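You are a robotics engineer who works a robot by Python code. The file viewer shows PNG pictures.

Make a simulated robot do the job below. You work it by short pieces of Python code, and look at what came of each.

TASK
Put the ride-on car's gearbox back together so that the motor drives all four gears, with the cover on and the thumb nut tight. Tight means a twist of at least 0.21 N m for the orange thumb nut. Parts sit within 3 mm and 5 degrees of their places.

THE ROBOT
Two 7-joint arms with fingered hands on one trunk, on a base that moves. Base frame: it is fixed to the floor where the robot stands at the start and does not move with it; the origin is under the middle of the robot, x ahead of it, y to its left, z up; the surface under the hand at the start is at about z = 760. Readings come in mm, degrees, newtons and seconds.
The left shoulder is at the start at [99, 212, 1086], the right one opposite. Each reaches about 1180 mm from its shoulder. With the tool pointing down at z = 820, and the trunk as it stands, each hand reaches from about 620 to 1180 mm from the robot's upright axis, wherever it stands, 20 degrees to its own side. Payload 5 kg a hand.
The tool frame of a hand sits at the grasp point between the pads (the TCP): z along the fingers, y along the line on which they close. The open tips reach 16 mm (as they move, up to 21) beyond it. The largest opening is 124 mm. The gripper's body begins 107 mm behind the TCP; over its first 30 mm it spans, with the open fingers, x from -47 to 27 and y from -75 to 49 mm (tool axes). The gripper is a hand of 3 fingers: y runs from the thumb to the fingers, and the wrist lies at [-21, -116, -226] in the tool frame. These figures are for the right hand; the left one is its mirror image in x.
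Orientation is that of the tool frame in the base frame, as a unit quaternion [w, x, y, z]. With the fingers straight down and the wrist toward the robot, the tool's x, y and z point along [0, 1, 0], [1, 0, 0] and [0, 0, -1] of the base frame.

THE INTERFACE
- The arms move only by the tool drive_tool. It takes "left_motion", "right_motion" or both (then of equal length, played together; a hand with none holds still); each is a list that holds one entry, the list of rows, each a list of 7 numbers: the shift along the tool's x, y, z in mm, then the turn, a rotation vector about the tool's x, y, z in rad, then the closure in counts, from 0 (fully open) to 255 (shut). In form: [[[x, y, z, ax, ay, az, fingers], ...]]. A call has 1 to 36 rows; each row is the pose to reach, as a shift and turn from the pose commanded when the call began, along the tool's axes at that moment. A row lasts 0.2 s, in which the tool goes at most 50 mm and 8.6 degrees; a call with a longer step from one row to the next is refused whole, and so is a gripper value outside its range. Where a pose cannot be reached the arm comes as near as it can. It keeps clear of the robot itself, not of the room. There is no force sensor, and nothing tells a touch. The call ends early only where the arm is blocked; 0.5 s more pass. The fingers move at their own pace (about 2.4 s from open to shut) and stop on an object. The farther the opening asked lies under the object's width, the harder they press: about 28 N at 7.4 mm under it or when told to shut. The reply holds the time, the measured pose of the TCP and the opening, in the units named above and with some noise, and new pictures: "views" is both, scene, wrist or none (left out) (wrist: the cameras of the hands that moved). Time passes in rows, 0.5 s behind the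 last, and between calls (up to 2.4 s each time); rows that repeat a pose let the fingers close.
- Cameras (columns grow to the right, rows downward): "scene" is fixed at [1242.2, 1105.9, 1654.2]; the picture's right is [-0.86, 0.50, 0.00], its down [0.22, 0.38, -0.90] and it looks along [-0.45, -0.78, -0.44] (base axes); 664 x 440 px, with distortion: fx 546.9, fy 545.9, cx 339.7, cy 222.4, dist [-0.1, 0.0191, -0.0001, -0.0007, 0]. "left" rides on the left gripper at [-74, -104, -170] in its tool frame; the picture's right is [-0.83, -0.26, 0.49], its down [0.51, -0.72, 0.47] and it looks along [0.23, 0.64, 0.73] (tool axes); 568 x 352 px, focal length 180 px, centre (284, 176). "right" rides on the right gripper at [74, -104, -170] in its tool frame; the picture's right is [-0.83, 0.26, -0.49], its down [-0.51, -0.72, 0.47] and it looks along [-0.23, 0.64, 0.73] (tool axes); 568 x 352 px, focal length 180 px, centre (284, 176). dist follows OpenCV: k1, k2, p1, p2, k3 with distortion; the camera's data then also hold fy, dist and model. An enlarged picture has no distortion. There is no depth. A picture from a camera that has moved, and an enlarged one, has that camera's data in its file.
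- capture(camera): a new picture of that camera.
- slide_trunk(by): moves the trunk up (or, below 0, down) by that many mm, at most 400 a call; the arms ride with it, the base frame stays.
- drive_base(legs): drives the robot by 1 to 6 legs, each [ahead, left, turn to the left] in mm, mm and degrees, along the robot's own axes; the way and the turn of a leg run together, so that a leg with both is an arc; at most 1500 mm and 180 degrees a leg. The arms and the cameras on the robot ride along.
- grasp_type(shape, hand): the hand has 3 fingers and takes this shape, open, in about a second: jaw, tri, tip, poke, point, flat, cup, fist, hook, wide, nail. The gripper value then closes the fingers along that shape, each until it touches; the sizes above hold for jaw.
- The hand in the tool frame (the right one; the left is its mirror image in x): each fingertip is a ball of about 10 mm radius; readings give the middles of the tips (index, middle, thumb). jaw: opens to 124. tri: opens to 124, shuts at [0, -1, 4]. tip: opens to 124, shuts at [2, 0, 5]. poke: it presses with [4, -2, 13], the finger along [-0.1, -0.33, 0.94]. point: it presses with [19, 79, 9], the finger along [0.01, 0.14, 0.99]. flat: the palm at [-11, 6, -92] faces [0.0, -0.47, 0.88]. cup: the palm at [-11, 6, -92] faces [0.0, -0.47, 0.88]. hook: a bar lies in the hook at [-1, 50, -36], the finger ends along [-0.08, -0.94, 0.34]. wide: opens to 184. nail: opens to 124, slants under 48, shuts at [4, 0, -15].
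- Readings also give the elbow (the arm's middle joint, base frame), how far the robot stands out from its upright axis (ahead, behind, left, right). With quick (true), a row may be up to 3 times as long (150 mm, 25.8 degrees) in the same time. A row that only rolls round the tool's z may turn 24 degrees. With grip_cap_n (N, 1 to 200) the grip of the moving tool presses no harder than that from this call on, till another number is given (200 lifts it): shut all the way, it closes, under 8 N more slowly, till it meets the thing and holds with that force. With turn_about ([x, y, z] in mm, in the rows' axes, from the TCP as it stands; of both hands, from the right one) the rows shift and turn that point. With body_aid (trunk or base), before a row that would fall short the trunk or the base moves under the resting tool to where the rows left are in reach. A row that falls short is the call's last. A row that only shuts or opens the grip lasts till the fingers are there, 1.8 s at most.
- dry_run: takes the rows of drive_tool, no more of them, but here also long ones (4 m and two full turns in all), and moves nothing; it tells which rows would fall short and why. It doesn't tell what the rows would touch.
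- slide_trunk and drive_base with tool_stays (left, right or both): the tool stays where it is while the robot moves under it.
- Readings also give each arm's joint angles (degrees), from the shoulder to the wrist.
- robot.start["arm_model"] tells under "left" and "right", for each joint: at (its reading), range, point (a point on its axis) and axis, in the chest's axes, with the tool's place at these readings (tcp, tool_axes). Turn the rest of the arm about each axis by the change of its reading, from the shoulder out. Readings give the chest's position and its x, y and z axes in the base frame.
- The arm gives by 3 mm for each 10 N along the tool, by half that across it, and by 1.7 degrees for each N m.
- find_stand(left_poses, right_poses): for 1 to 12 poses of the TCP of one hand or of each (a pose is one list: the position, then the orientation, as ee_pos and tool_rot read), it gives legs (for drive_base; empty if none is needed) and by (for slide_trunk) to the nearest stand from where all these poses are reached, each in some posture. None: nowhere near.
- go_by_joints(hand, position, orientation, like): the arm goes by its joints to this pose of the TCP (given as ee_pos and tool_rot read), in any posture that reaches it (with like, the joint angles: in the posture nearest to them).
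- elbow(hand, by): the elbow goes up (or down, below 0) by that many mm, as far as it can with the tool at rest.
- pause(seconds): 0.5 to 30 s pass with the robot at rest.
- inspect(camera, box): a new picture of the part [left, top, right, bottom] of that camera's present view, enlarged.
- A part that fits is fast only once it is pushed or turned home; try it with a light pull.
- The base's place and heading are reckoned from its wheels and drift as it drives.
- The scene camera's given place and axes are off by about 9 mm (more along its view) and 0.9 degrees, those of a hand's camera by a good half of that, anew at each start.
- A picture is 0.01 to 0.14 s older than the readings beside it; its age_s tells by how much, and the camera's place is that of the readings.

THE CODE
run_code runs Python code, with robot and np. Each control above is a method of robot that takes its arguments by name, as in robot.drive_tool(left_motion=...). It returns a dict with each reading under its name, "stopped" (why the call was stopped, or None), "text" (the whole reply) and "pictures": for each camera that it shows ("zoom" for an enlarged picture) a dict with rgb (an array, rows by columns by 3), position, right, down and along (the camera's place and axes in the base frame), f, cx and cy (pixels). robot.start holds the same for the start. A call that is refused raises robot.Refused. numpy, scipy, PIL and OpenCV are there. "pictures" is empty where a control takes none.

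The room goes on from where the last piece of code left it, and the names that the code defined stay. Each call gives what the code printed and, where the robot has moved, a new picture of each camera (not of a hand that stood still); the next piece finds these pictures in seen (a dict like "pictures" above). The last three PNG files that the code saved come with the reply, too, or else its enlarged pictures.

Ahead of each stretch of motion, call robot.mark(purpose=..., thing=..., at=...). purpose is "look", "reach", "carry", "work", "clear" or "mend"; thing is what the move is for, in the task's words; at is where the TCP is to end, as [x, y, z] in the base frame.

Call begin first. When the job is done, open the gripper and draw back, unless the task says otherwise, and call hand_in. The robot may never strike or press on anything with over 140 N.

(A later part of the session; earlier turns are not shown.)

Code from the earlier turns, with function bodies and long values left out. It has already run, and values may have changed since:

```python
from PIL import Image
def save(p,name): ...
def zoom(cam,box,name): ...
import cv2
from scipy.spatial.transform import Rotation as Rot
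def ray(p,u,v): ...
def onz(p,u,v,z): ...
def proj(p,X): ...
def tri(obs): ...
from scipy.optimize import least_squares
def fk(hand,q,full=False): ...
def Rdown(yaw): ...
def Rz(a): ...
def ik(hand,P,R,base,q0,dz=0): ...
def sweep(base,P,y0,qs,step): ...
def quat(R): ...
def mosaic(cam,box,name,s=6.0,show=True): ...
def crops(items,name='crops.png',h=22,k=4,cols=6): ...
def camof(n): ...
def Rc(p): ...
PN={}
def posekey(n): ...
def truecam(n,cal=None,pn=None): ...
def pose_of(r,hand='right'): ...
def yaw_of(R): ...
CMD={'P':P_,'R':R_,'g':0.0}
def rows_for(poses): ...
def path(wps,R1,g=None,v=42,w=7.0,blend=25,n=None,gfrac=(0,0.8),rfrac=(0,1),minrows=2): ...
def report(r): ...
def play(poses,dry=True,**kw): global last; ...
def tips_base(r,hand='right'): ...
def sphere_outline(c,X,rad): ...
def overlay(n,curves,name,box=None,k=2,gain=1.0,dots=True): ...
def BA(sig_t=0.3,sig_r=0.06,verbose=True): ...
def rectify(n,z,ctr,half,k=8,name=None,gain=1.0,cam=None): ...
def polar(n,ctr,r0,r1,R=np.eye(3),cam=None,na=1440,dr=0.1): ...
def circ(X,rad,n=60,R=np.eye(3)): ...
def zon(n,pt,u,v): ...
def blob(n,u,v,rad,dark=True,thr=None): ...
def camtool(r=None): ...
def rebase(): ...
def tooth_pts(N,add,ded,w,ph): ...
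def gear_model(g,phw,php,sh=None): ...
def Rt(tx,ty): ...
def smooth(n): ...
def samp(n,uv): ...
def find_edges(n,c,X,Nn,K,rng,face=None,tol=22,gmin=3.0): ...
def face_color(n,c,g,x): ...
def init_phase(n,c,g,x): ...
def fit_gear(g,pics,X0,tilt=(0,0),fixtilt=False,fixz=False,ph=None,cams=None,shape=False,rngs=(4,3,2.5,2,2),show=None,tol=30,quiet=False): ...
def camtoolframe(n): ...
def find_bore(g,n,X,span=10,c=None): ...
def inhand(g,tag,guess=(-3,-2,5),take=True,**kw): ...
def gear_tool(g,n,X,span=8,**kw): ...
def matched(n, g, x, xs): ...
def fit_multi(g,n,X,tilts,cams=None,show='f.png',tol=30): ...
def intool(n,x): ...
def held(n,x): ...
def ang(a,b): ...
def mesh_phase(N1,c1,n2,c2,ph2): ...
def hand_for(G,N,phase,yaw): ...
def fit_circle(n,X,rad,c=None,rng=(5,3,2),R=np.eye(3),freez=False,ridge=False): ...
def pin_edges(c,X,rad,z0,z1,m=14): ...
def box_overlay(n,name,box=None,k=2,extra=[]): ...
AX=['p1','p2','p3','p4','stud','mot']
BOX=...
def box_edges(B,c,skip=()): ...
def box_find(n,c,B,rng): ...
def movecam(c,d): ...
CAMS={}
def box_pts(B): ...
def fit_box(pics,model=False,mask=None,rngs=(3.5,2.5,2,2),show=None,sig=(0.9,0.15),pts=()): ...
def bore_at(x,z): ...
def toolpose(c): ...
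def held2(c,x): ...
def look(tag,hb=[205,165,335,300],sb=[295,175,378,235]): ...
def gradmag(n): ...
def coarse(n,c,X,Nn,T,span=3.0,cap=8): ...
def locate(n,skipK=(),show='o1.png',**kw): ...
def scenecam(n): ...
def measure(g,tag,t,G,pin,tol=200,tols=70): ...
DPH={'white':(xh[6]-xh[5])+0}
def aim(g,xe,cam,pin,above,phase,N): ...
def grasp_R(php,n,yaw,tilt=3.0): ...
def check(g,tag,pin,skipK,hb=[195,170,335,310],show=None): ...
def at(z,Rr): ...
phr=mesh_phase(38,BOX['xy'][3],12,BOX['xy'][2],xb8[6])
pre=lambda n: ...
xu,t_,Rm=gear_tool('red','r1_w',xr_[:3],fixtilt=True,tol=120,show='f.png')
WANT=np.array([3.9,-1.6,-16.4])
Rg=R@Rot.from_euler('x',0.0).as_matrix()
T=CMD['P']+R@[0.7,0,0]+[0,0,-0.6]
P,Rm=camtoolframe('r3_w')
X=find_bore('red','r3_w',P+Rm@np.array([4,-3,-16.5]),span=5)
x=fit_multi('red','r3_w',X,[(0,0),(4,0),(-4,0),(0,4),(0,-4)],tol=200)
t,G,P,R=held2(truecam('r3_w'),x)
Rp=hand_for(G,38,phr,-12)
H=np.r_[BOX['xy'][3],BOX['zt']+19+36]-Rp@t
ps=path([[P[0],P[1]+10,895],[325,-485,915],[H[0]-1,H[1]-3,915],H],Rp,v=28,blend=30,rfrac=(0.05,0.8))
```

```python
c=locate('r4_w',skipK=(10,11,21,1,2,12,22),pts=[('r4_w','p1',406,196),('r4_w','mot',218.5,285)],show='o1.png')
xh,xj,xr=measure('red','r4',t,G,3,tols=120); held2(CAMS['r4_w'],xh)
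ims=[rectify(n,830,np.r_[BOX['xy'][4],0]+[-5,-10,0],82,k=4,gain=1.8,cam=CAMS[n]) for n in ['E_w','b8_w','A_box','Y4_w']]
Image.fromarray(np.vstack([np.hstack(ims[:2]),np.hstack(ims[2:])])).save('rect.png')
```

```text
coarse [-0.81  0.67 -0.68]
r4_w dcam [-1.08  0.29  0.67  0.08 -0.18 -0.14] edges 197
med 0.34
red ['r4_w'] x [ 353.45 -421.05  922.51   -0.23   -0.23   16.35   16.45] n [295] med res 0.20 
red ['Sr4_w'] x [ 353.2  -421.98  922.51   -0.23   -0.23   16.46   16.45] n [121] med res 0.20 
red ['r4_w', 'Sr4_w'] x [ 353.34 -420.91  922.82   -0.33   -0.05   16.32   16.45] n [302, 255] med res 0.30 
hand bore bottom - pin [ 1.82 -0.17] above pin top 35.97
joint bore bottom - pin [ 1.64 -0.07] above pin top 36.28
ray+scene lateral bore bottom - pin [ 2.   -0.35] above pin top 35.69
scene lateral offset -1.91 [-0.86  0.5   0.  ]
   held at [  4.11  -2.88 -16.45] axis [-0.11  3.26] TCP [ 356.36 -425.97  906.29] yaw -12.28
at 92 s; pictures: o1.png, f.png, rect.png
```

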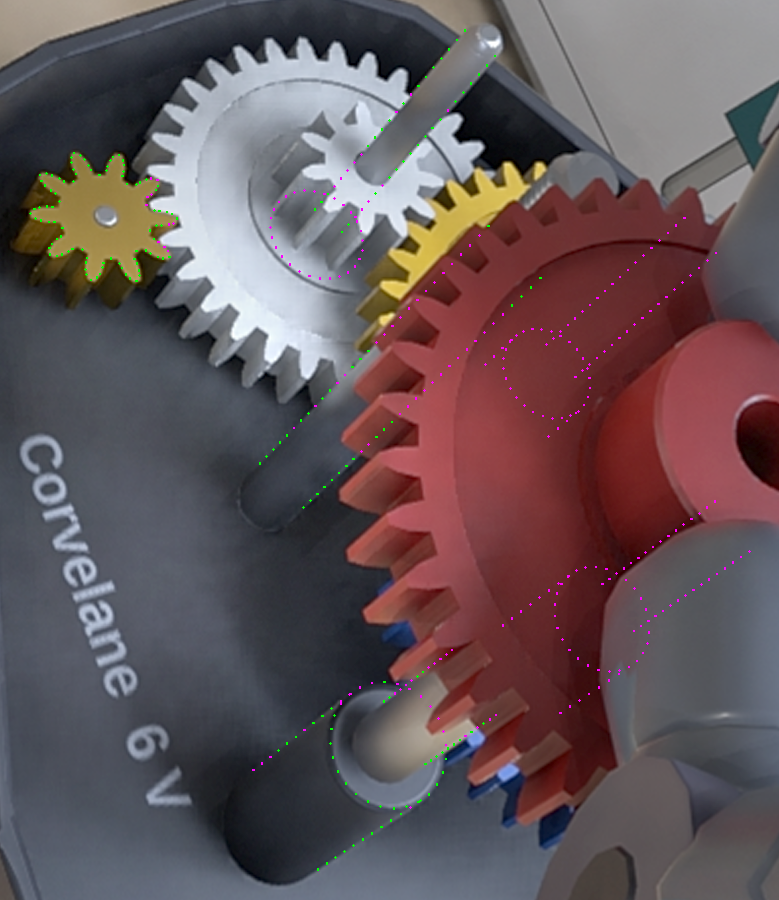

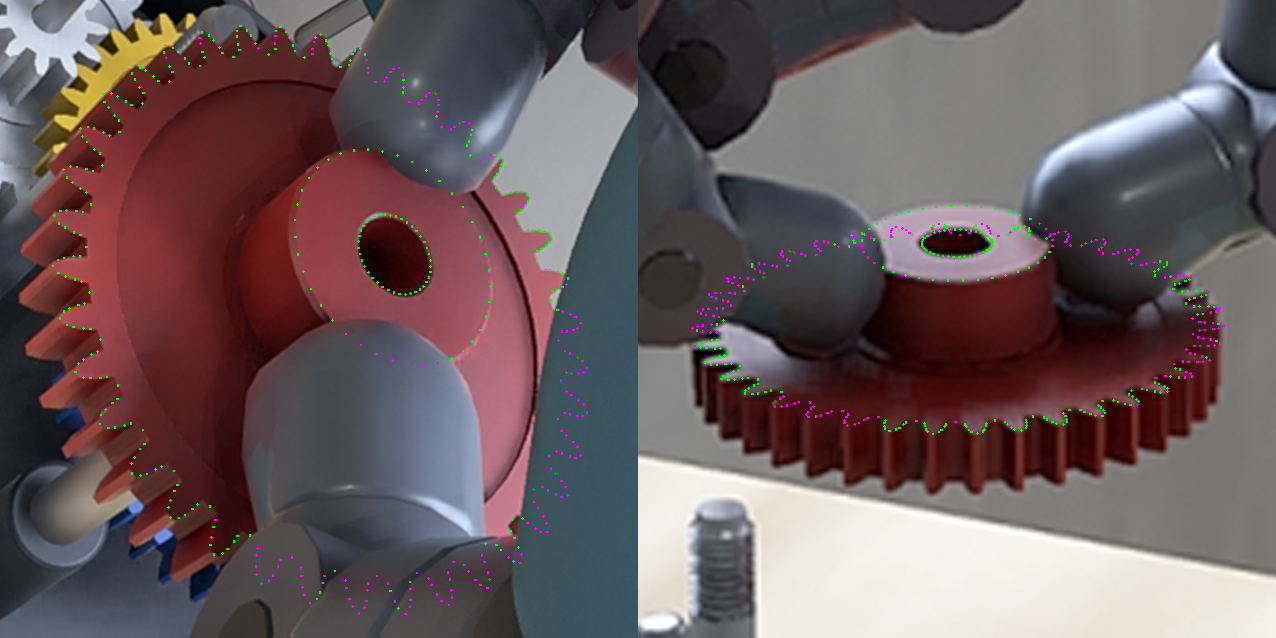

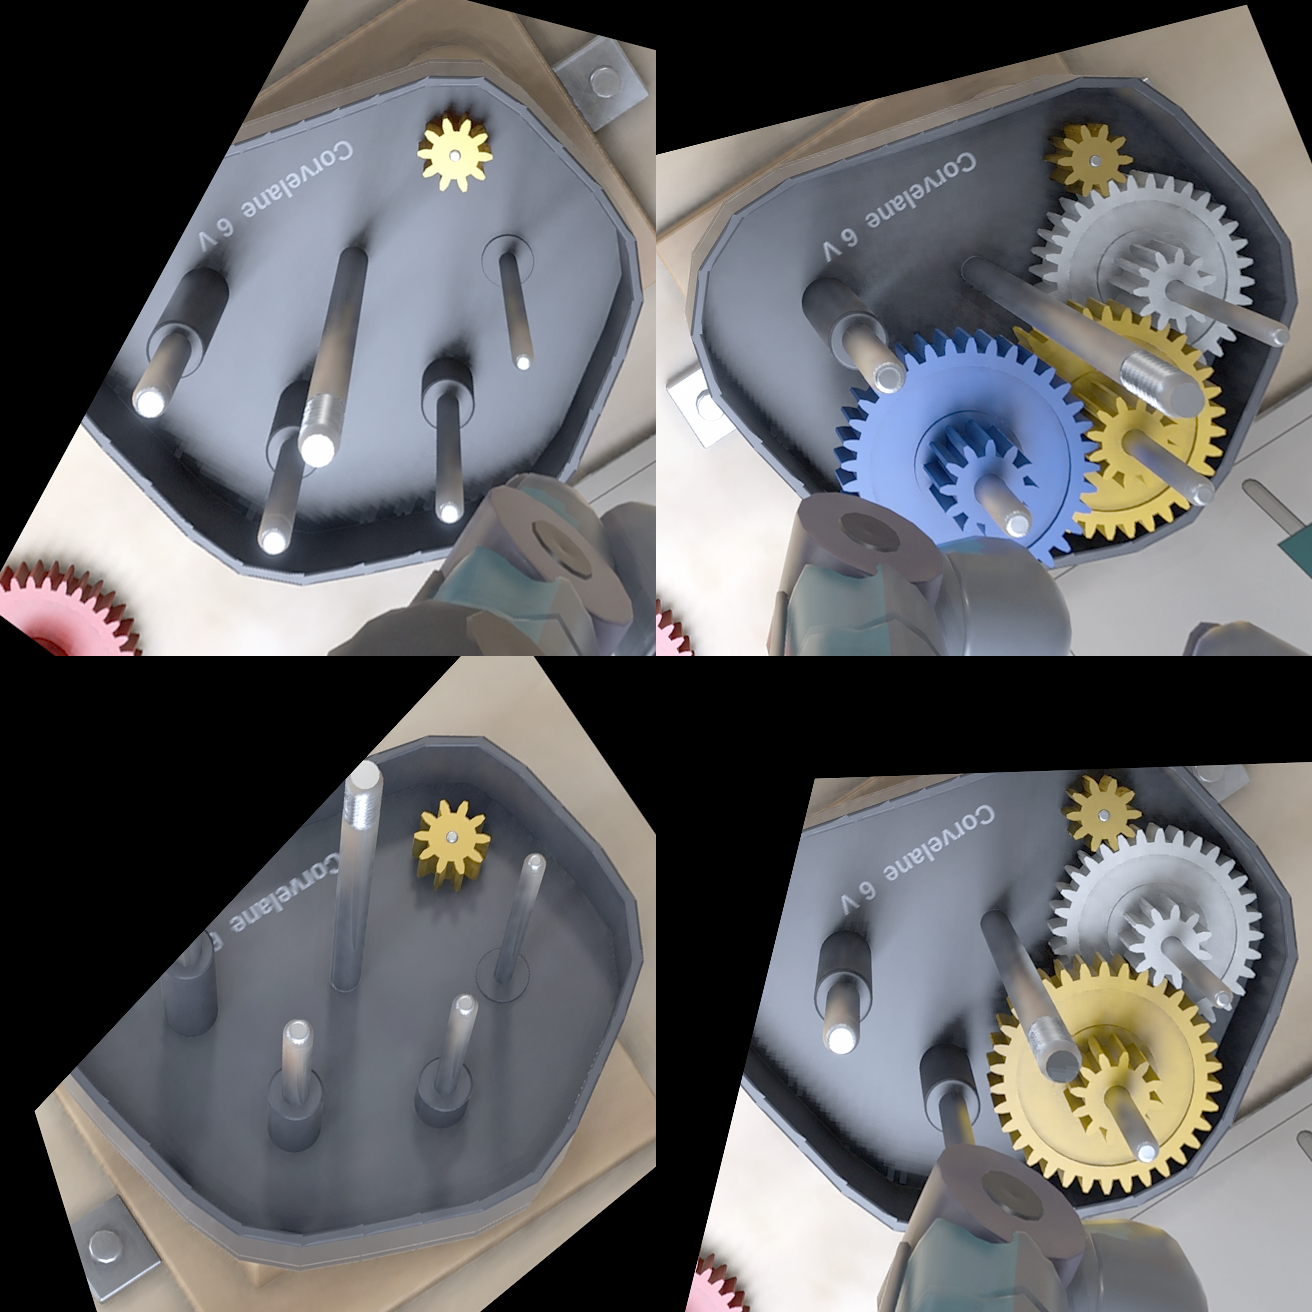

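```python
t,G,T,Rp=aim('red',xh,CAMS['r4_w'],3,2.0,phr,38)
robot.mark(purpose='carry',thing='red gear',at=T.round(1).tolist())
r=play(path([T+[0,0,22],T],Rp,v=10,blend=6,rfrac=(0,0.5)),dry=False)
def check2(g,tag,pin,skipK,hb):
    mosaic('right',hb,tag+'_w',show=False); mosaic('scene',[305,175,388,235],'S'+tag+'_w',s=8,show=True); scenecam('S'+tag+'_w')
    locate(tag+'_w',skipK=skipK,show='o1.png'); out=measure(g,tag,t,G,pin,tols=120); held2(CAMS[tag+'_w'],out[0]); return out
xh,xj,xr=check2('red','r5',3,(10,11,21,1,2,12,22),[200,140,350,280])
```

```text
held at [  4.11  -2.88 -16.45] axis [-0.11  3.26] TCP [ 356.36 -425.97  906.29] yaw -12.28
   shift [ -1.76   0.19 -34.  ] turn [0.23 0.23 0.59]
t 93.2 stopped None P [ 354.8 -425.8  871.8] yaw -11.28 dP [ 0.19 -0.02 -0.49] dR [-0.1   0.41  0.41] gap 18.4 tips [[4.9, 18.2, -14.5], [-13.2, -3.2, -70.7], [2.9, -20.4, -16.8]] q [15.4, 56.2, 57.4, 103.4, 65.6, -85.2, -6.2] elbow [-114.0, -273.1, 852.0] chest [-65.1, 354.1, 1098.2]
coarse [-0.14  0.53 -1.81]
r5_w dcam [ 0.49 -2.03 -0.45  0.62  0.   -0.05] edges 150
med 0.28
red ['r5_w'] x [ 353.95 -420.98  886.42    0.51    0.39   17.31   17.3 ] n [304] med res 0.21 
red ['Sr5_w'] x [ 353.57 -421.26  886.42    0.51    0.39   16.08   17.3 ] n [229] med res 0.49 
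red ['r5_w', 'Sr5_w'] x [ 353.82 -420.88  886.61    0.56    0.39   17.31   17.3 ] n [300, 230] med res 0.38 
hand bore bottom - pin [2.12 0.14] above pin top -0.13
joint bore bottom - pin [1.99 0.25] above pin top 0.06
ray+scene lateral bore bottom - pin [1.97 0.27] above pin top 0.09
scene lateral offset -1.57 [-0.86  0.5   0.  ]
   held at [  4.12  -2.89 -16.48] axis [-0.1   3.24] TCP [ 356.77 -425.66  870.07] yaw -11.36
at 93 s; pictures: scene, right, Sr5_w.png, o1.png, f.png
```

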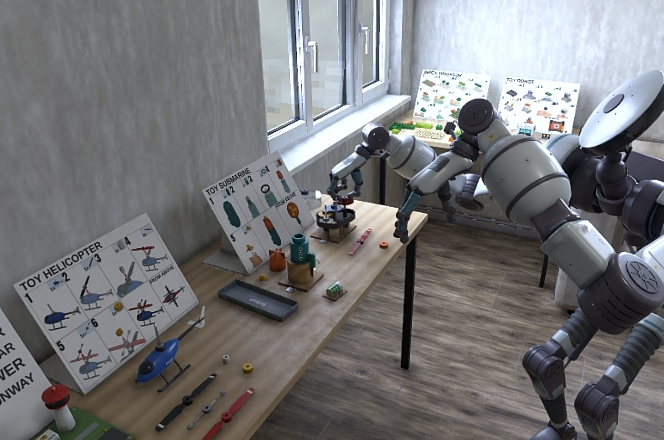

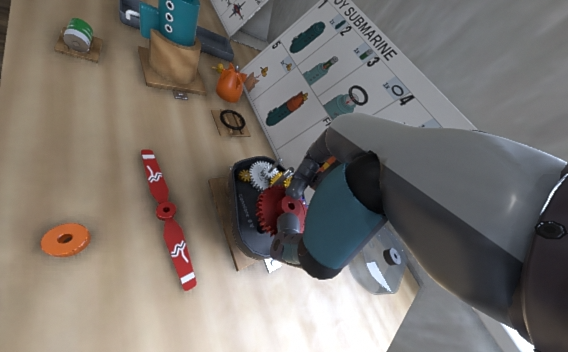

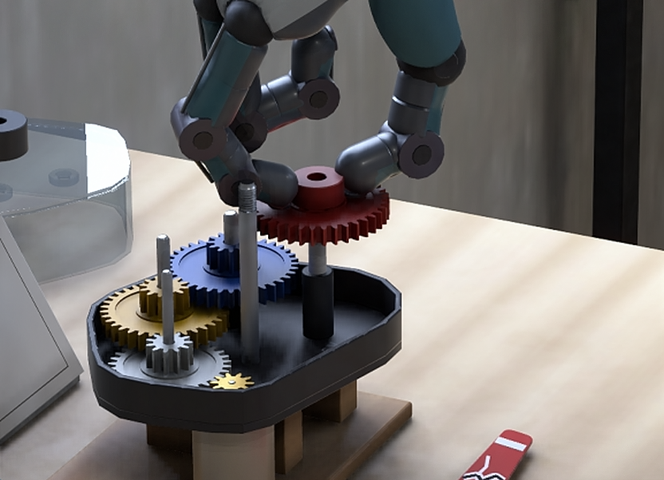

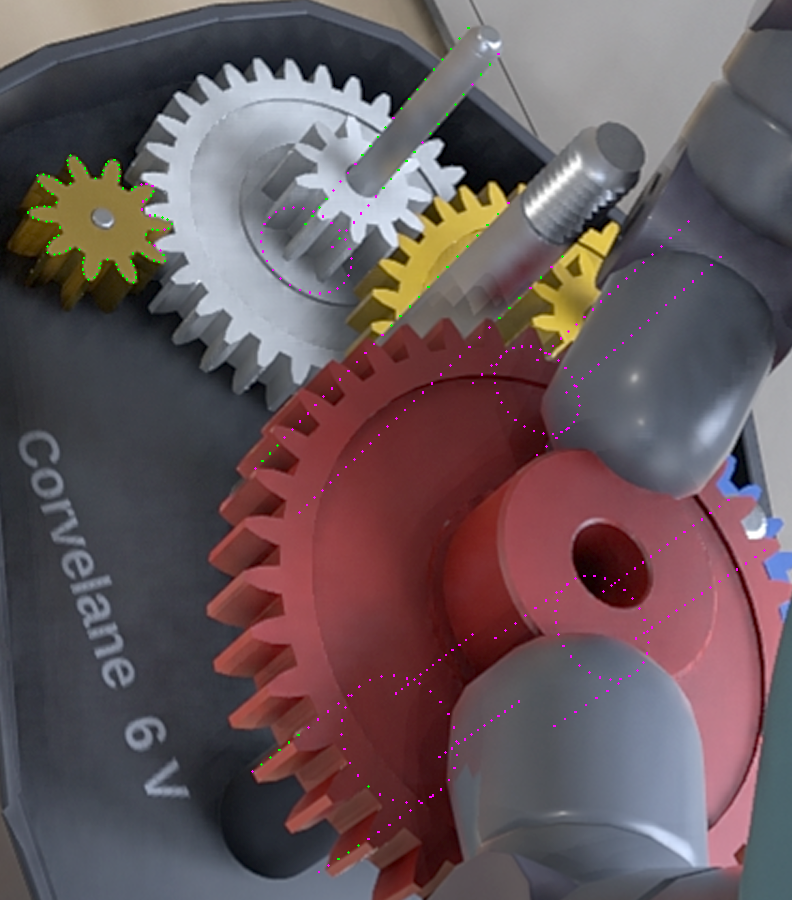

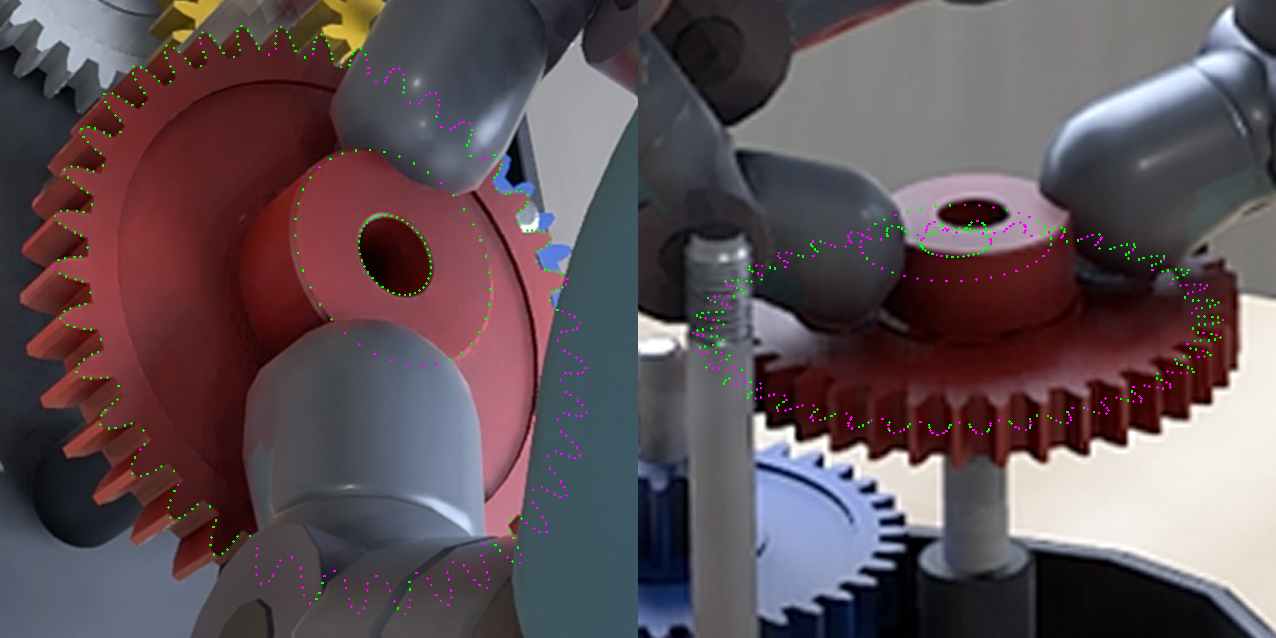

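```python
def patch_match(nref,n,X,half,c=None,search=4.0,k=6):
    """pixel in picture n of the flat patch around X, as seen in the reference picture"""
    c=c or truecam(n)
    a=rectify(nref,X[2],X,half,k=k,cam=CAMS[nref]).astype(np.float32).mean(2); b=rectify(n,X[2],X,half+search,k=k,cam=c).astype(np.float32).mean(2)
    hp=lambda im:cv2.GaussianBlur(im,(0,0),1.0)-cv2.GaussianBlur(im,(0,0),7)
    m=cv2.matchTemplate(hp(b),hp(a),cv2.TM_CCOEFF_NORMED); j,i=np.unravel_index(m.argmax(),m.shape)
    if 0<i<m.shape[1]-1 and 0<j<m.shape[0]-1:
        di=(m[j,i-1]-m[j,i+1])/(2*(m[j,i-1]-2*m[j,i]+m[j,i+1])); dj=(m[j-1,i]-m[j+1,i])/(2*(m[j-1,i]-2*m[j,i]+m[j+1,i]))
    else: di=dj=0
    d=np.array([(i+di)/k-search,-((j+dj)/k-search),0]); return proj(c,np.array(X)+d),float(m.max()),d
C0=np.r_[BOX['xy'][4]+[-5,-10]]
def rp(px,py,z): return np.r_[C0[0]+(px-328)/4,C0[1]-(py-328)/4,z]
ZF=BOX['zb']-0.5
refs={'Corv':(onz(CAMS['b8_w'],128,360,ZF),8),'lane':(onz(CAMS['b8_w'],168,450,ZF),8),'6V':(onz(CAMS['b8_w'],200,520,ZF),8)}
for nm,(X,h) in refs.items():
    print(nm,X,[ (n,)+tuple(np.round(patch_match('b8_w',n,X,h,c=CAMS[n])[2][:2],2)) for n in ['E_w','O_w','X_w','Y4_w','r4_w']])
def pnp(n,obs,c0,sig=(1.2,0.15)):
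    f=lambda d:np.r_[np.concatenate([(proj(movecam(c0,d),X)-u)/s for X,u,s in obs]),d/([sig[0]]*3+[sig[1]]*3)]
    s=least_squares(f,np.zeros(6),loss='soft_l1',f_scale=1.5); print(n,'pnp',s.x,'res',s.fun[:-6].round(1)); return movecam(c0,s.x)
PN.pop(posekey('r5_w'),None); c0=truecam('r5_w'); bp=box_pts(BOX)
crops([('r5_w',k,*proj(c0,bp[k])) for k in ('p1','stud','mot')],h=30,k=5)
print([(nm,patch_match('b8_w','r5_w',X,h,c=c0)) for nm,(X,h) in refs.items()])
```

```text
Corv [ 384.71 -384.71  813.64] [('E_w', np.float64(0.25), np.float64(-0.06)), ('O_w', np.float64(0.29), np.float64(-0.08)), ('X_w', np.float64(0.05), np.float64(-0.01)), ('Y4_w', np.float64(0.18), np.float64(0.0)), ('r4_w', np.float64(-0.02), np.float64(-0.06))]
lane [ 367.6  -395.89  813.64] [('E_w', np.float64(0.33), np.float64(-0.09)), ('O_w', np.float64(0.38), np.float64(-0.13)), ('X_w', np.float64(0.07), np.float64(-0.03)), ('Y4_w', np.float64(0.23), np.float64(0.01)), ('r4_w', np.float64(-0.02), np.float64(-0.09))]
6V [ 354.83 -404.42  813.64] [('E_w', np.float64(0.42), np.float64(-0.1)), ('O_w', np.float64(0.47), np.float64(-0.14)), ('X_w', np.float64(0.09), np.float64(-0.04)), ('Y4_w', np.float64(0.27), np.float64(0.04)), ('r4_w', np.float64(-0.01), np.float64(-0.1))]
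[('Corv', (array([247.73, 352.68]), 0.9398271441459656, array([ 1.73, -1.34,  0.  ]))), ('lane', (array([278.75, 434.45]), 0.9536203742027283, array([ 1.76, -1.4 ,  0.  ]))), ('6V', (array([303.8 , 498.69]), 0.9703104496002197, array([ 1.76, -1.45,  0.  ])))]
at 93 s; pictures: crops.png
```

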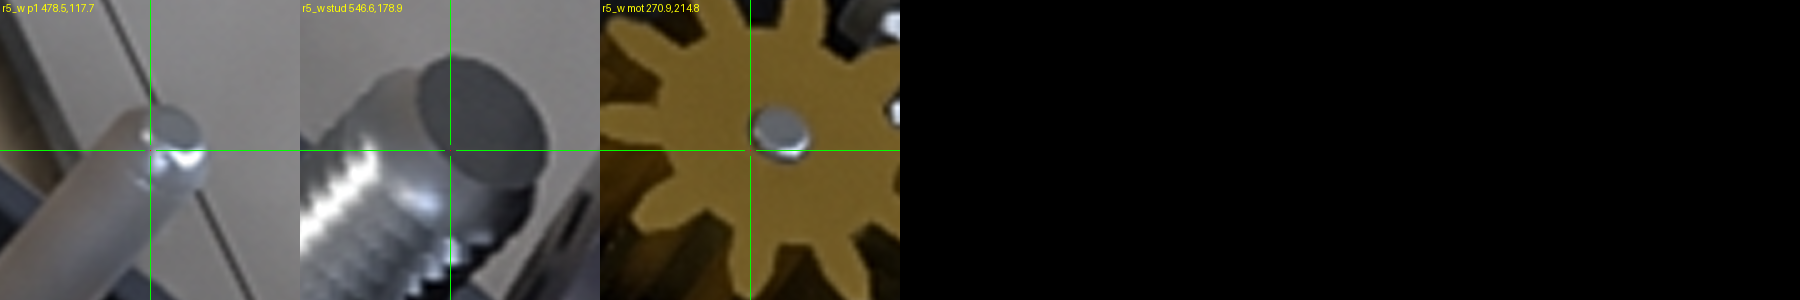

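```python
obs=[(bp['p1'],[483.6,113.5],.7),(bp['stud'],[553.2,173.4],.8),(bp['mot'],[277.1,211.2],.6)]+[(X+[0.1,-0.03,0],patch_match('b8_w','r5_w',X+[0.0,0,0],h,c=c0)[0],.5) for X,h in refs.values()]
CAMS['r5_w']=pnp('r5_w',obs,c0)
xh,xj,xr=measure('red','r5',t,G,3,tols=120); held2(CAMS['r5_w'],xh)
```

```text
r5_w pnp [-1.31  0.93 -0.41  0.12 -0.   -0.09] res [ 0.5  0.1 -0.2  0.2  0.  -0.2 -0.  -0.2 -0.1  0.  -0.1  0.2]
red ['r5_w'] x [ 352.26 -419.85  889.03    0.01    0.38   17.27   17.26] n [304] med res 0.22 
red ['Sr5_w'] x [ 350.37 -422.64  889.03    0.01    0.38   17.4    17.26] n [117] med res 0.17 
red ['r5_w', 'Sr5_w'] x [ 352.2  -419.8   889.13    0.06    0.39   17.3    17.26] n [303, 200] med res 0.38 
hand bore bottom - pin [0.42 1.1 ] above pin top 2.49
joint bore bottom - pin [0.35 1.17] above pin top 2.59
ray+scene lateral bore bottom - pin [0.25 1.26] above pin top 2.74
scene lateral offset 0.41 [-0.86  0.5   0.  ]
   held at [  4.12  -2.89 -16.48] axis [-0.1   3.24] TCP [ 355.07 -424.67  872.72] yaw -11.37
at 93 s; pictures: f.png
```

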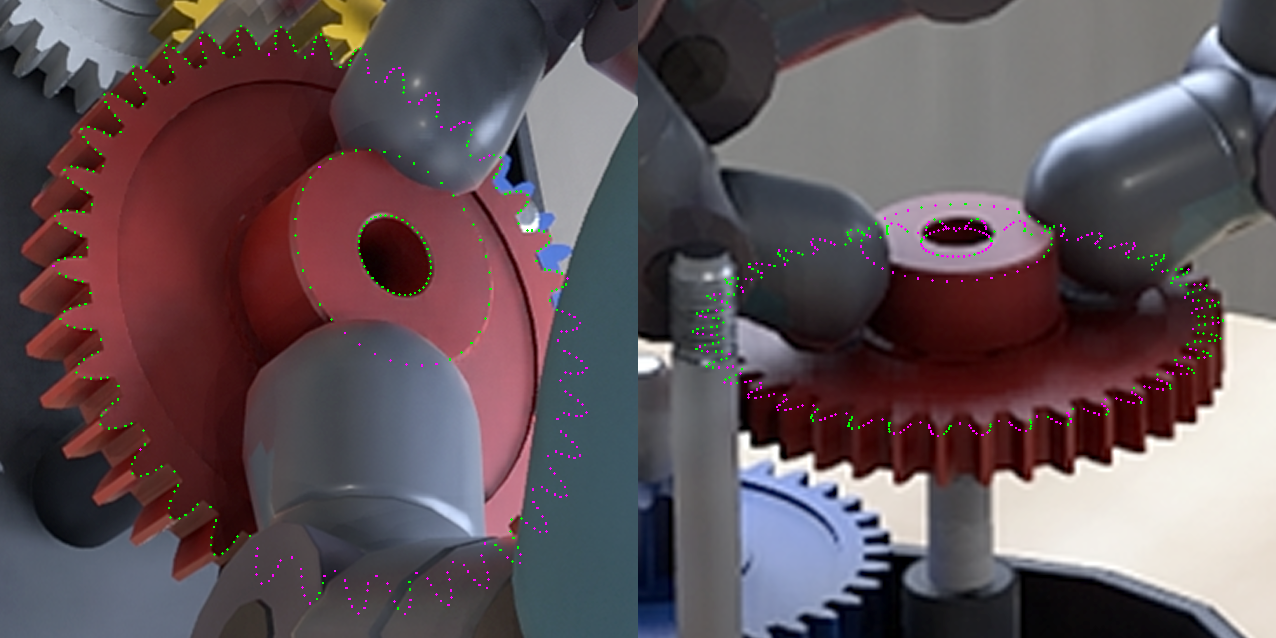

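```python
for n in ['Sr4_w','Sr5_w']:
    c=CAMS[n]; print(n,c['cx'],c['cy'],c['f'])
box_overlay.__globals__['truecam_']=truecam
c=CAMS['Sr5_w']; X,N,K=box_edges(BOX,c); bpp=box_pts(BOX)
overlay('Sr5_w',[proj(c,X),np.vstack([proj(c,circ(bpp[k],r_,20)) for k,r_ in [('p1',1.5),('p2',2),('p3',2.5),('stud',3)]])],'o1.png',box=[130,140,410,410],k=4,gain=1.3)
cb,_=blob('Sr5_w',316,176,14); ch_,_=blob('r5_w',548,397,30); print(cb,ch_,proj(CAMS['r5_w'],xh[:3]),proj(c,xh[:3]))
print(tri([(CAMS['r5_w'],*proj(CAMS['r5_w'],xh[:3])),(c,*cb)]))
xj2=fit_gear('red',['r5_w','Sr5_w'],xh[:3]+[-0.6,0,1.1],tilt=xh[3:5],ph=xh[5:7],cams=CAMS,tol=150,show='f.png')
```

```text
Sr4_w 277.3 459.8 4363.4
Sr5_w 277.3 379.7 4363.4
[316.37 176.43] [548.07 396.98] [548.23 395.65] [315.89 179.41]
(array([ 351.85, -419.54,  890.18]), [0.4, 0.4])
red ['r5_w', 'Sr5_w'] x [ 351.64 -419.29  890.24   -0.01    0.83   17.24   17.26] n [289, 173] med res 0.51
at 93 s; pictures: o1.png, f.png
```

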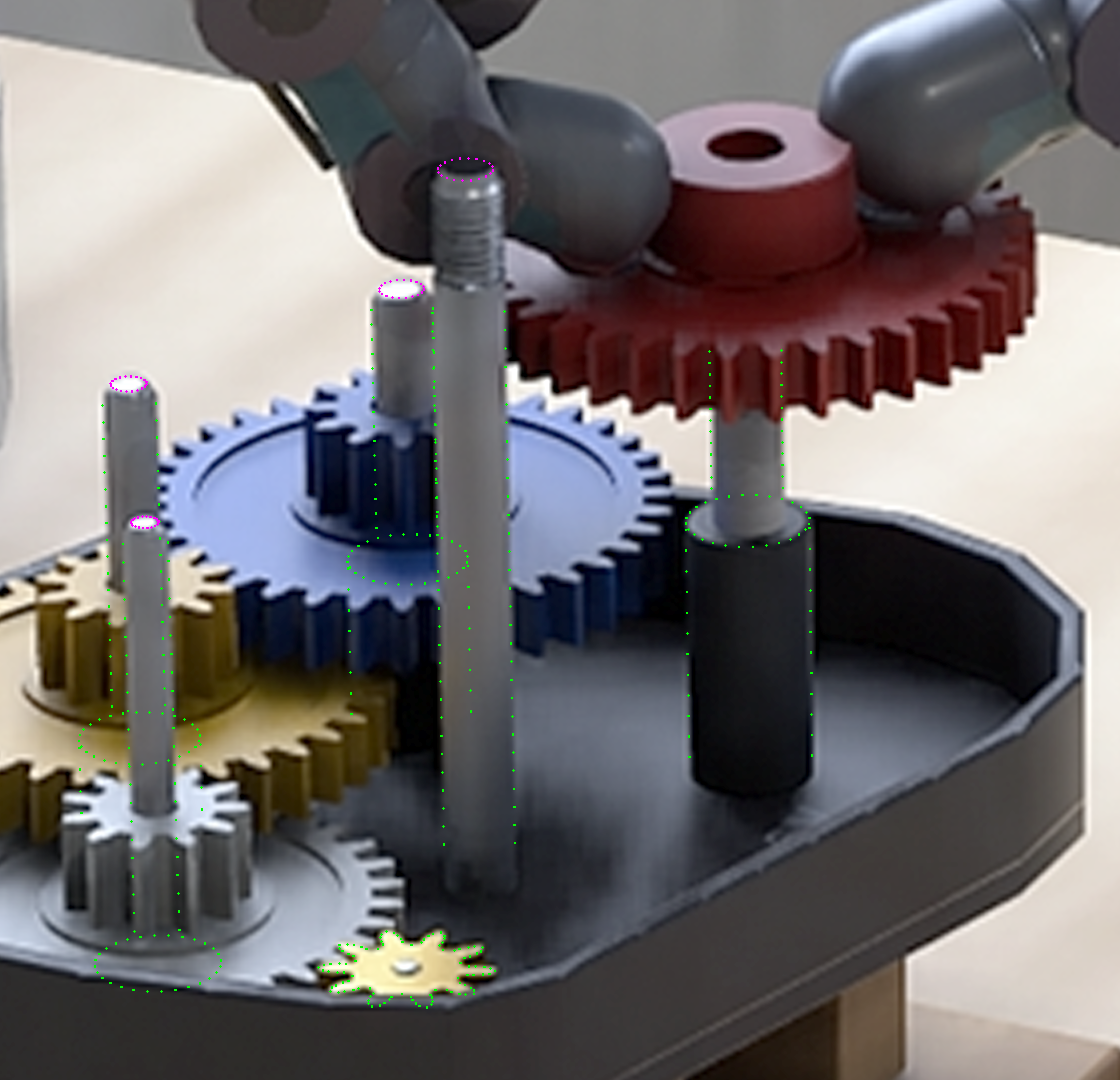

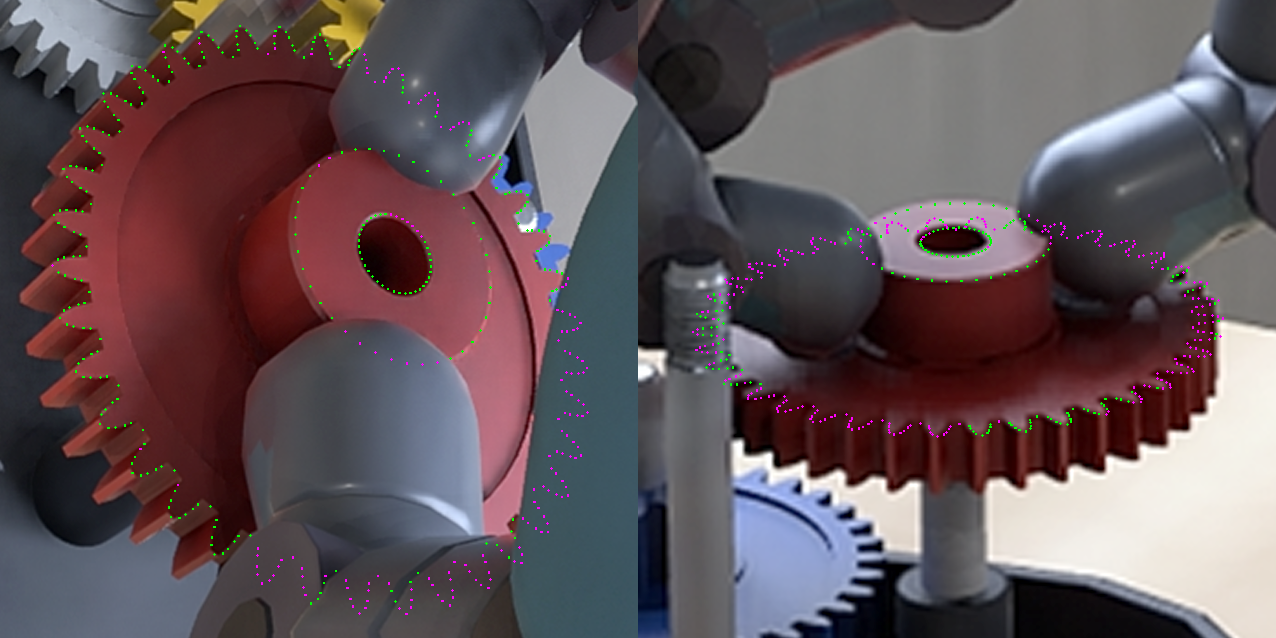

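```python
t,G,P,R=held2(CAMS['r5_w'],xh); CMD['P'],CMD['R']=P,R
Rp=Rz(-0.3)@R; T=P+np.array([-0.1,-0.7,-3.0])
robot.mark(purpose='carry',thing='red gear',at=(T-[0,0,22]).round(1).tolist())
r=play([(T-[0,0,z],Rp,255) for z in (-2.2,-1,0.5,2,4,6)],dry=False)
def locate2(n,ref='b8_w',pts=('p1','stud','mot'),tops=None):
    PN.pop(posekey(n),None); c0=truecam(n); obs=[]
    for X,h in refs.values():
        u,sc,d=patch_match(ref,n,X,h,c=c0)
        if sc>0.8: obs.append((X+[0.1,-0.03,0],u,.5))
    c1=pnp(n,obs,c0)
    for k in pts:
        u,sc,d=patch_match(tops or ref,n,bp[k],{'stud':4.2,'mot':6}.get(k,2.6),c=c1,search=2.0,k=8); print(k,round(sc,2),d[:2],end='; ')
        if sc>0.7: obs.append((bp[k],u,.7))
    CAMS[n]=pnp(n,obs,c0); return CAMS[n]
mosaic('right',[200,140,350,280],'r6_w',show=False); mosaic('scene',[305,175,388,235],'Sr6_w',s=8,show=True); scenecam('Sr6_w')
locate2('r6_w',tops='r5_w'); xh,xj,xr=measure('red','r6',t,G,3,tols=120); held2(CAMS['r6_w'],xh)
```

```text
held at [  4.12  -2.89 -16.48] axis [-0.1   3.24] TCP [ 355.07 -424.67  872.72] yaw -11.37
t 94.9 stopped None P [ 355.3 -426.4  863.8] yaw -11.60 dP [ 0.33 -1.03  0.08] dR [-0.02  0.08  0.07] gap 18.4 tips [[4.9, 18.2, -14.5], [-13.2, -3.2, -70.7], [2.9, -20.4, -16.8]] q [15.2, 55.6, 57.1, 103.4, 64.9, -84.5, -6.2] elbow [-119.3, -266.6, 850.9] chest [-65.1, 354.1, 1098.2]
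r6_w pnp [ 0.06  1.75 -0.26  0.1  -0.02 -0.01] res [ 0.4 -0.2 -0.1 -0.  -0.3  0.2]
p1 0.93 [0.1  0.08]; stud 0.9 [ 0.18 -0.07]; mot 0.9 [-0.03  0.07]; r6_w pnp [ 0.08  1.75 -0.5   0.1  -0.05 -0.04] res [ 0.2 -0.3 -0.1 -0.  -0.2  0.2  0.3  0.1 -0.3  0.1  0.1 -0.2]
red ['r6_w'] x [ 351.87 -421.09  880.18   -0.09    0.41   16.8    16.84] n [303] med res 0.24 
red ['Sr6_w'] x [ 350.83 -422.4   880.18   -0.09    0.41   16.98   16.84] n [123] med res 0.15 
red ['r6_w', 'Sr6_w'] x [ 351.51 -420.77  880.87   -0.06    0.63   16.79   16.84] n [297, 254] med res 0.28 
hand bore bottom - pin [ 0.02 -0.17] above pin top -6.36
joint bore bottom - pin [-0.41  0.15] above pin top -5.67
ray+scene lateral bore bottom - pin [-0.16 -0.  ] above pin top -6.08
scene lateral offset 0.14 [-0.86  0.5   0.  ]
   held at [  4.14  -2.9  -16.53] axis [0.02 3.25] TCP [ 354.65 -425.95  863.83] yaw -11.81
at 95 s; pictures: scene, right, Sr6_w.png, f.png
```

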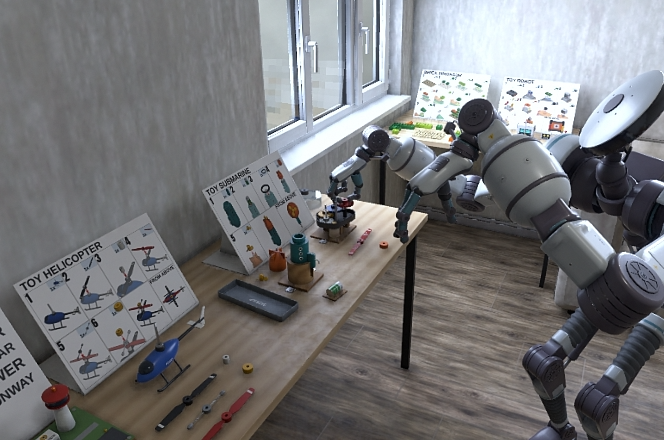

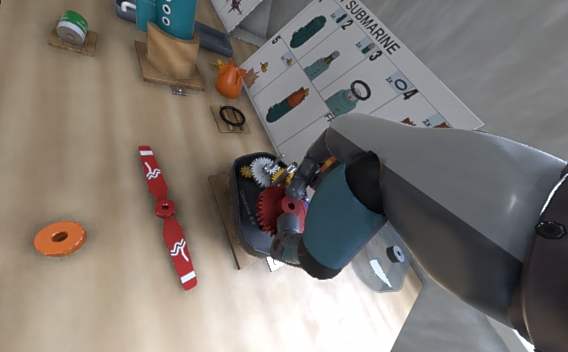

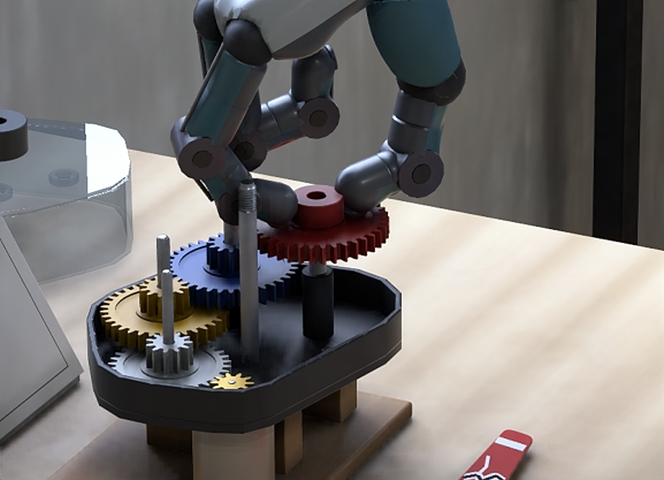

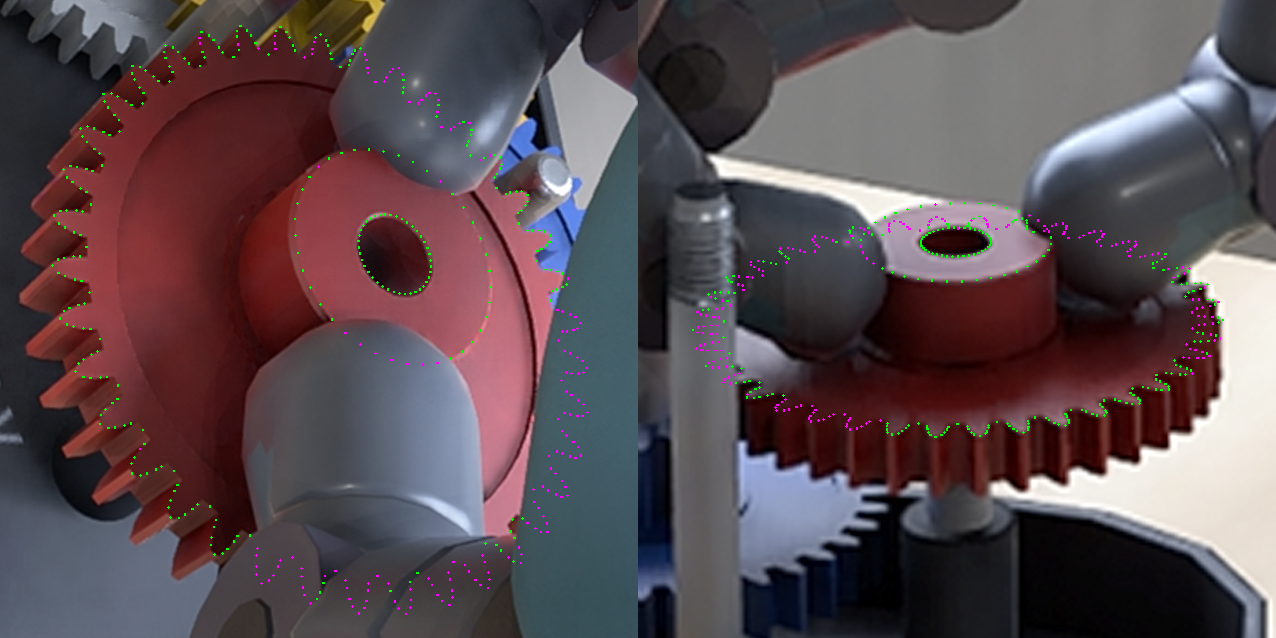

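```python
t,G,P,R=held2(CAMS['r6_w'],xh); CMD['P'],CMD['R']=P,R
Rp=Rz(0.1)@R
r=play([(P-[0,0,z],Rp,255) for z in (3,6.5,9.5,12.5,15.5)],dry=False)
mosaic('right',[200,140,350,280],'r7_w',show=False); mosaic('scene',[305,175,388,235],'Sr7_w',s=8,show=True); scenecam('Sr7_w')
locate2('r7_w',tops='r6_w'); xh,xj,xr=measure('red','r7',t,G,3,tols=120); held2(CAMS['r7_w'],xh)
```

```text
held at [  4.14  -2.9  -16.53] axis [0.02 3.25] TCP [ 354.65 -425.95  863.83] yaw -11.81
t 96.3 stopped None P [ 354. -426.  848.] yaw -11.61 dP [-0.65 -0.05 -0.33] dR [0.13 0.07 0.11] gap 18.4 tips [[4.9, 18.2, -14.5], [-13.2, -3.2, -70.7], [2.9, -20.4, -16.8]] q [14.9, 54.4, 56.3, 103.4, 64.3, -83.4, -6.7] elbow [-121.8, -263.6, 844.7] chest [-65.1, 354.1, 1098.2]
r7_w pnp [-0.27  1.25 -0.15  0.07  0.01  0.01] res [ 0.1 -0.3 -0.2  0.3]
p1 0.96 [-0.33  0.18]; stud 0.33 [-0.1  -0.08]; mot 0.89 [-0.09  0.06]; r7_w pnp [-0.51  1.41  0.24  0.06 -0.   -0.01] res [ 0.  -0.1 -0.3  0.1  0.2 -0.2  0.2  0.2]
red ['r7_w'] x [ 351.85 -420.66  864.4    -0.87    0.58   16.81   16.83] n [280] med res 0.16 
red ['Sr7_w'] x [ 350.96 -421.81  864.4    -0.87    0.58   17.07   16.83] n [125] med res 0.21 
red ['r7_w', 'Sr7_w'] x [ 351.51 -420.35  865.05   -0.89    0.78   16.78   16.83] n [284, 255] med res 0.28 
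hand bore bottom - pin [-0.05  0.  ] above pin top -22.15
joint bore bottom - pin [-0.46  0.3 ] above pin top -21.49
ray+scene lateral bore bottom - pin [-0.2   0.14] above pin top -21.92
scene lateral offset 0.24 [-0.86  0.5   0.  ]
   held at [  4.22  -2.93 -16.81] axis [0.88 3.15] TCP [ 354.64 -425.58  847.76] yaw -11.78
at 96 s; pictures: scene, right, Sr7_w.png, f.png
```

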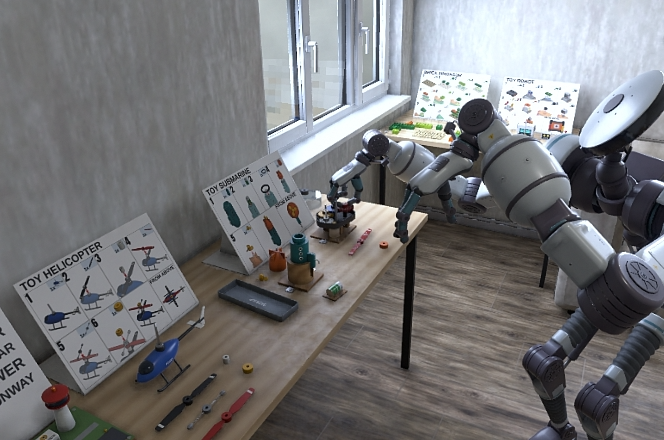

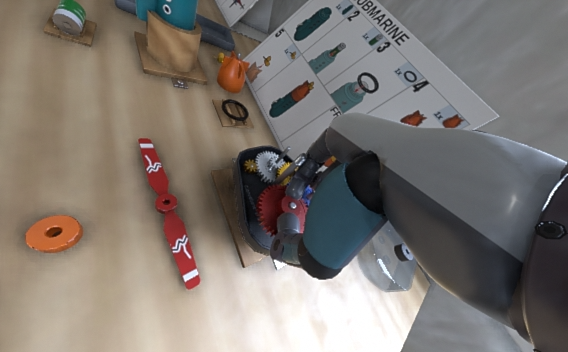

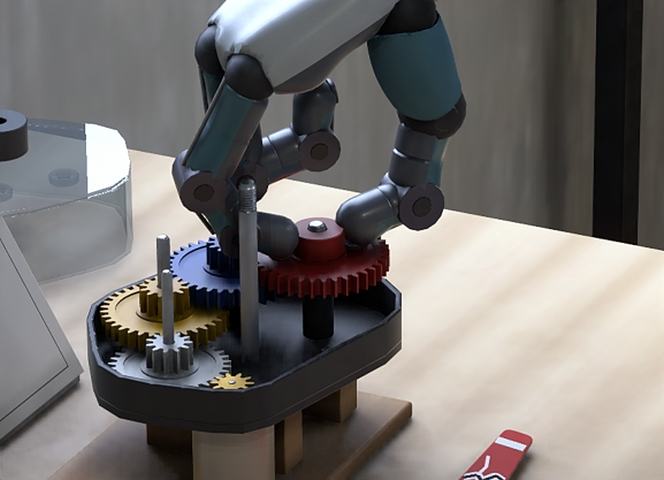

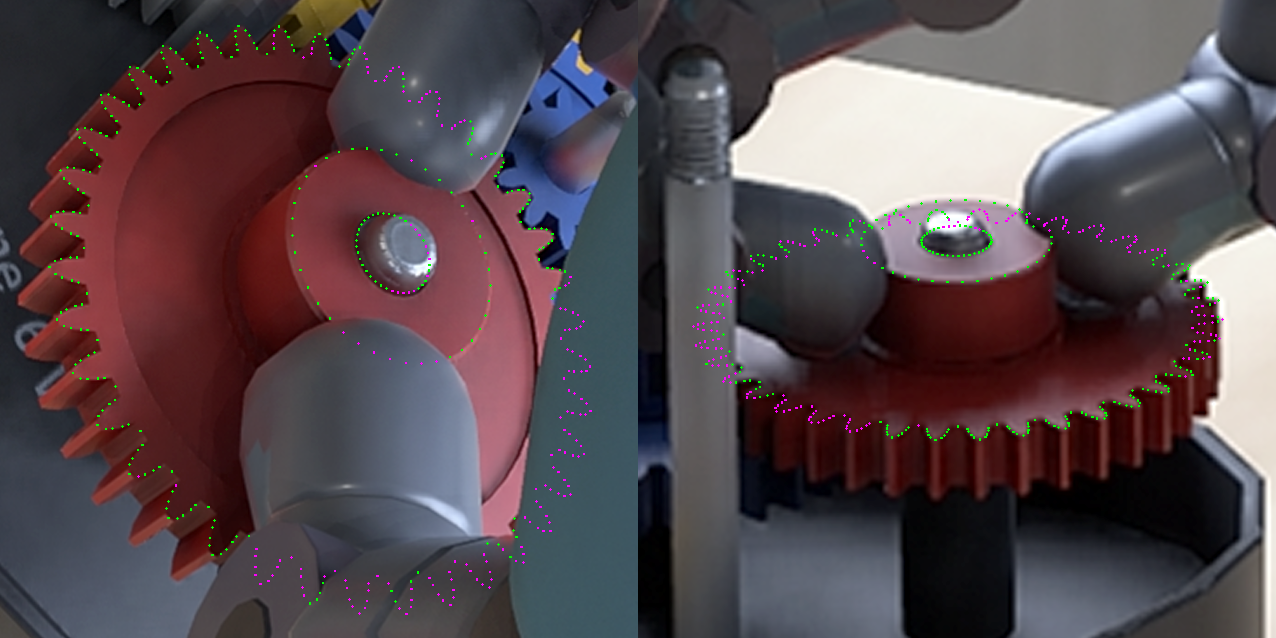

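```python
P,R=toolpose(CAMS['r7_w']); CMD['P'],CMD['R']=P,R
robot.mark(purpose='clear',thing='red gear',at=(P+[0,0,70]).round(1).tolist())
T0=P+[0,0,-0.7]
r=play([(T0,R,255),(T0,R,197)]+[(P+[0,0,z],R,197) for z in (4,16,36,55,66,70)],dry=False)
mosaic('right',[200,150,320,280],'r8_w'); mosaic('scene',[310,190,360,232],'Sr8_w',s=12); scenecam('Sr8_w')
mosaic('right',[330,225,420,305],'r8_c',show=False)
locate2('r8_w',ref='b8_w',tops='b8_w')
ph0={'white':(-1.2,-14.5),'yellow':(5.9,20),'blue':(9.7,29.6),'red':(16.8,0)}; XS={}
for i,g in enumerate(['white','yellow','blue','red']):
    XS[g]=q=fit_gear(g,['r8_w','Sr8_w'],np.r_[BOX['xy'][i],833.2+10*i],cams=CAMS,tol=150,ph=ph0[g],show='f.png'); print('   ',g,'above seat',round(q[2]-19-BOX['zb']-i*BOX['dz'],2),'off pin',q[:2]-BOX['xy'][i])
```

```text
t 99.1 stopped None P [ 354.1 -424.6  917.7] yaw -11.69 dP [-0.54  0.98 -0.06] dR [-0.13 -0.17  0.09] gap 28.7 tips [[3.5, 24.1, -14.7], [-13.6, -4.8, -57.0], [2.3, -25.3, -16.3]] q [16.3, 59.4, 59.4, 103.2, 67.0, -88.6, -4.3] elbow [-108.0, -284.1, 875.7] chest [-65.1, 354.1, 1098.2]
r8_w pnp [ 0.26  0.69 -0.    0.05 -0.02  0.03] res [-0. -0.]
p1 0.78 [-0.1   0.48]; stud 0.38 [-0.84  0.8 ]; mot 0.91 [-0.11  0.18]; r8_w pnp [-0.04  0.59  0.53  0.12 -0.05 -0.08] res [-0.6 -0.2  0.7  0.3  0.1 -0. ]
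white ['r8_w', 'Sr8_w'] x [ 432.58 -411.76  833.26   -0.05   -0.14   -1.02  -14.32] n [345, 251] med res 0.15 
    white above seat 0.12 off pin [-0.05  0.25]
yellow ['r8_w', 'Sr8_w'] x [ 416.6  -444.58  843.28   -0.06   -0.21    6.2    20.26] n [327, 331] med res 0.18 
    yellow above seat 0.1 off pin [-0.04  0.22]
blue ['r8_w', 'Sr8_w'] x [ 378.47 -450.78  853.23   -0.15   -0.41    9.89   29.47] n [276, 243] med res 0.32 
    blue above seat -0.01 off pin [0.02 0.32]
red ['r8_w', 'Sr8_w'] x [ 351.41 -420.63  863.24   -0.05    0.01   16.11    0.  ] n [373, 365] med res 0.16 
    red above seat -0.04 off pin [-0.3   0.32]
at 99 s; pictures: scene, right, r8_w.png, Sr8_w.png, f.png
```

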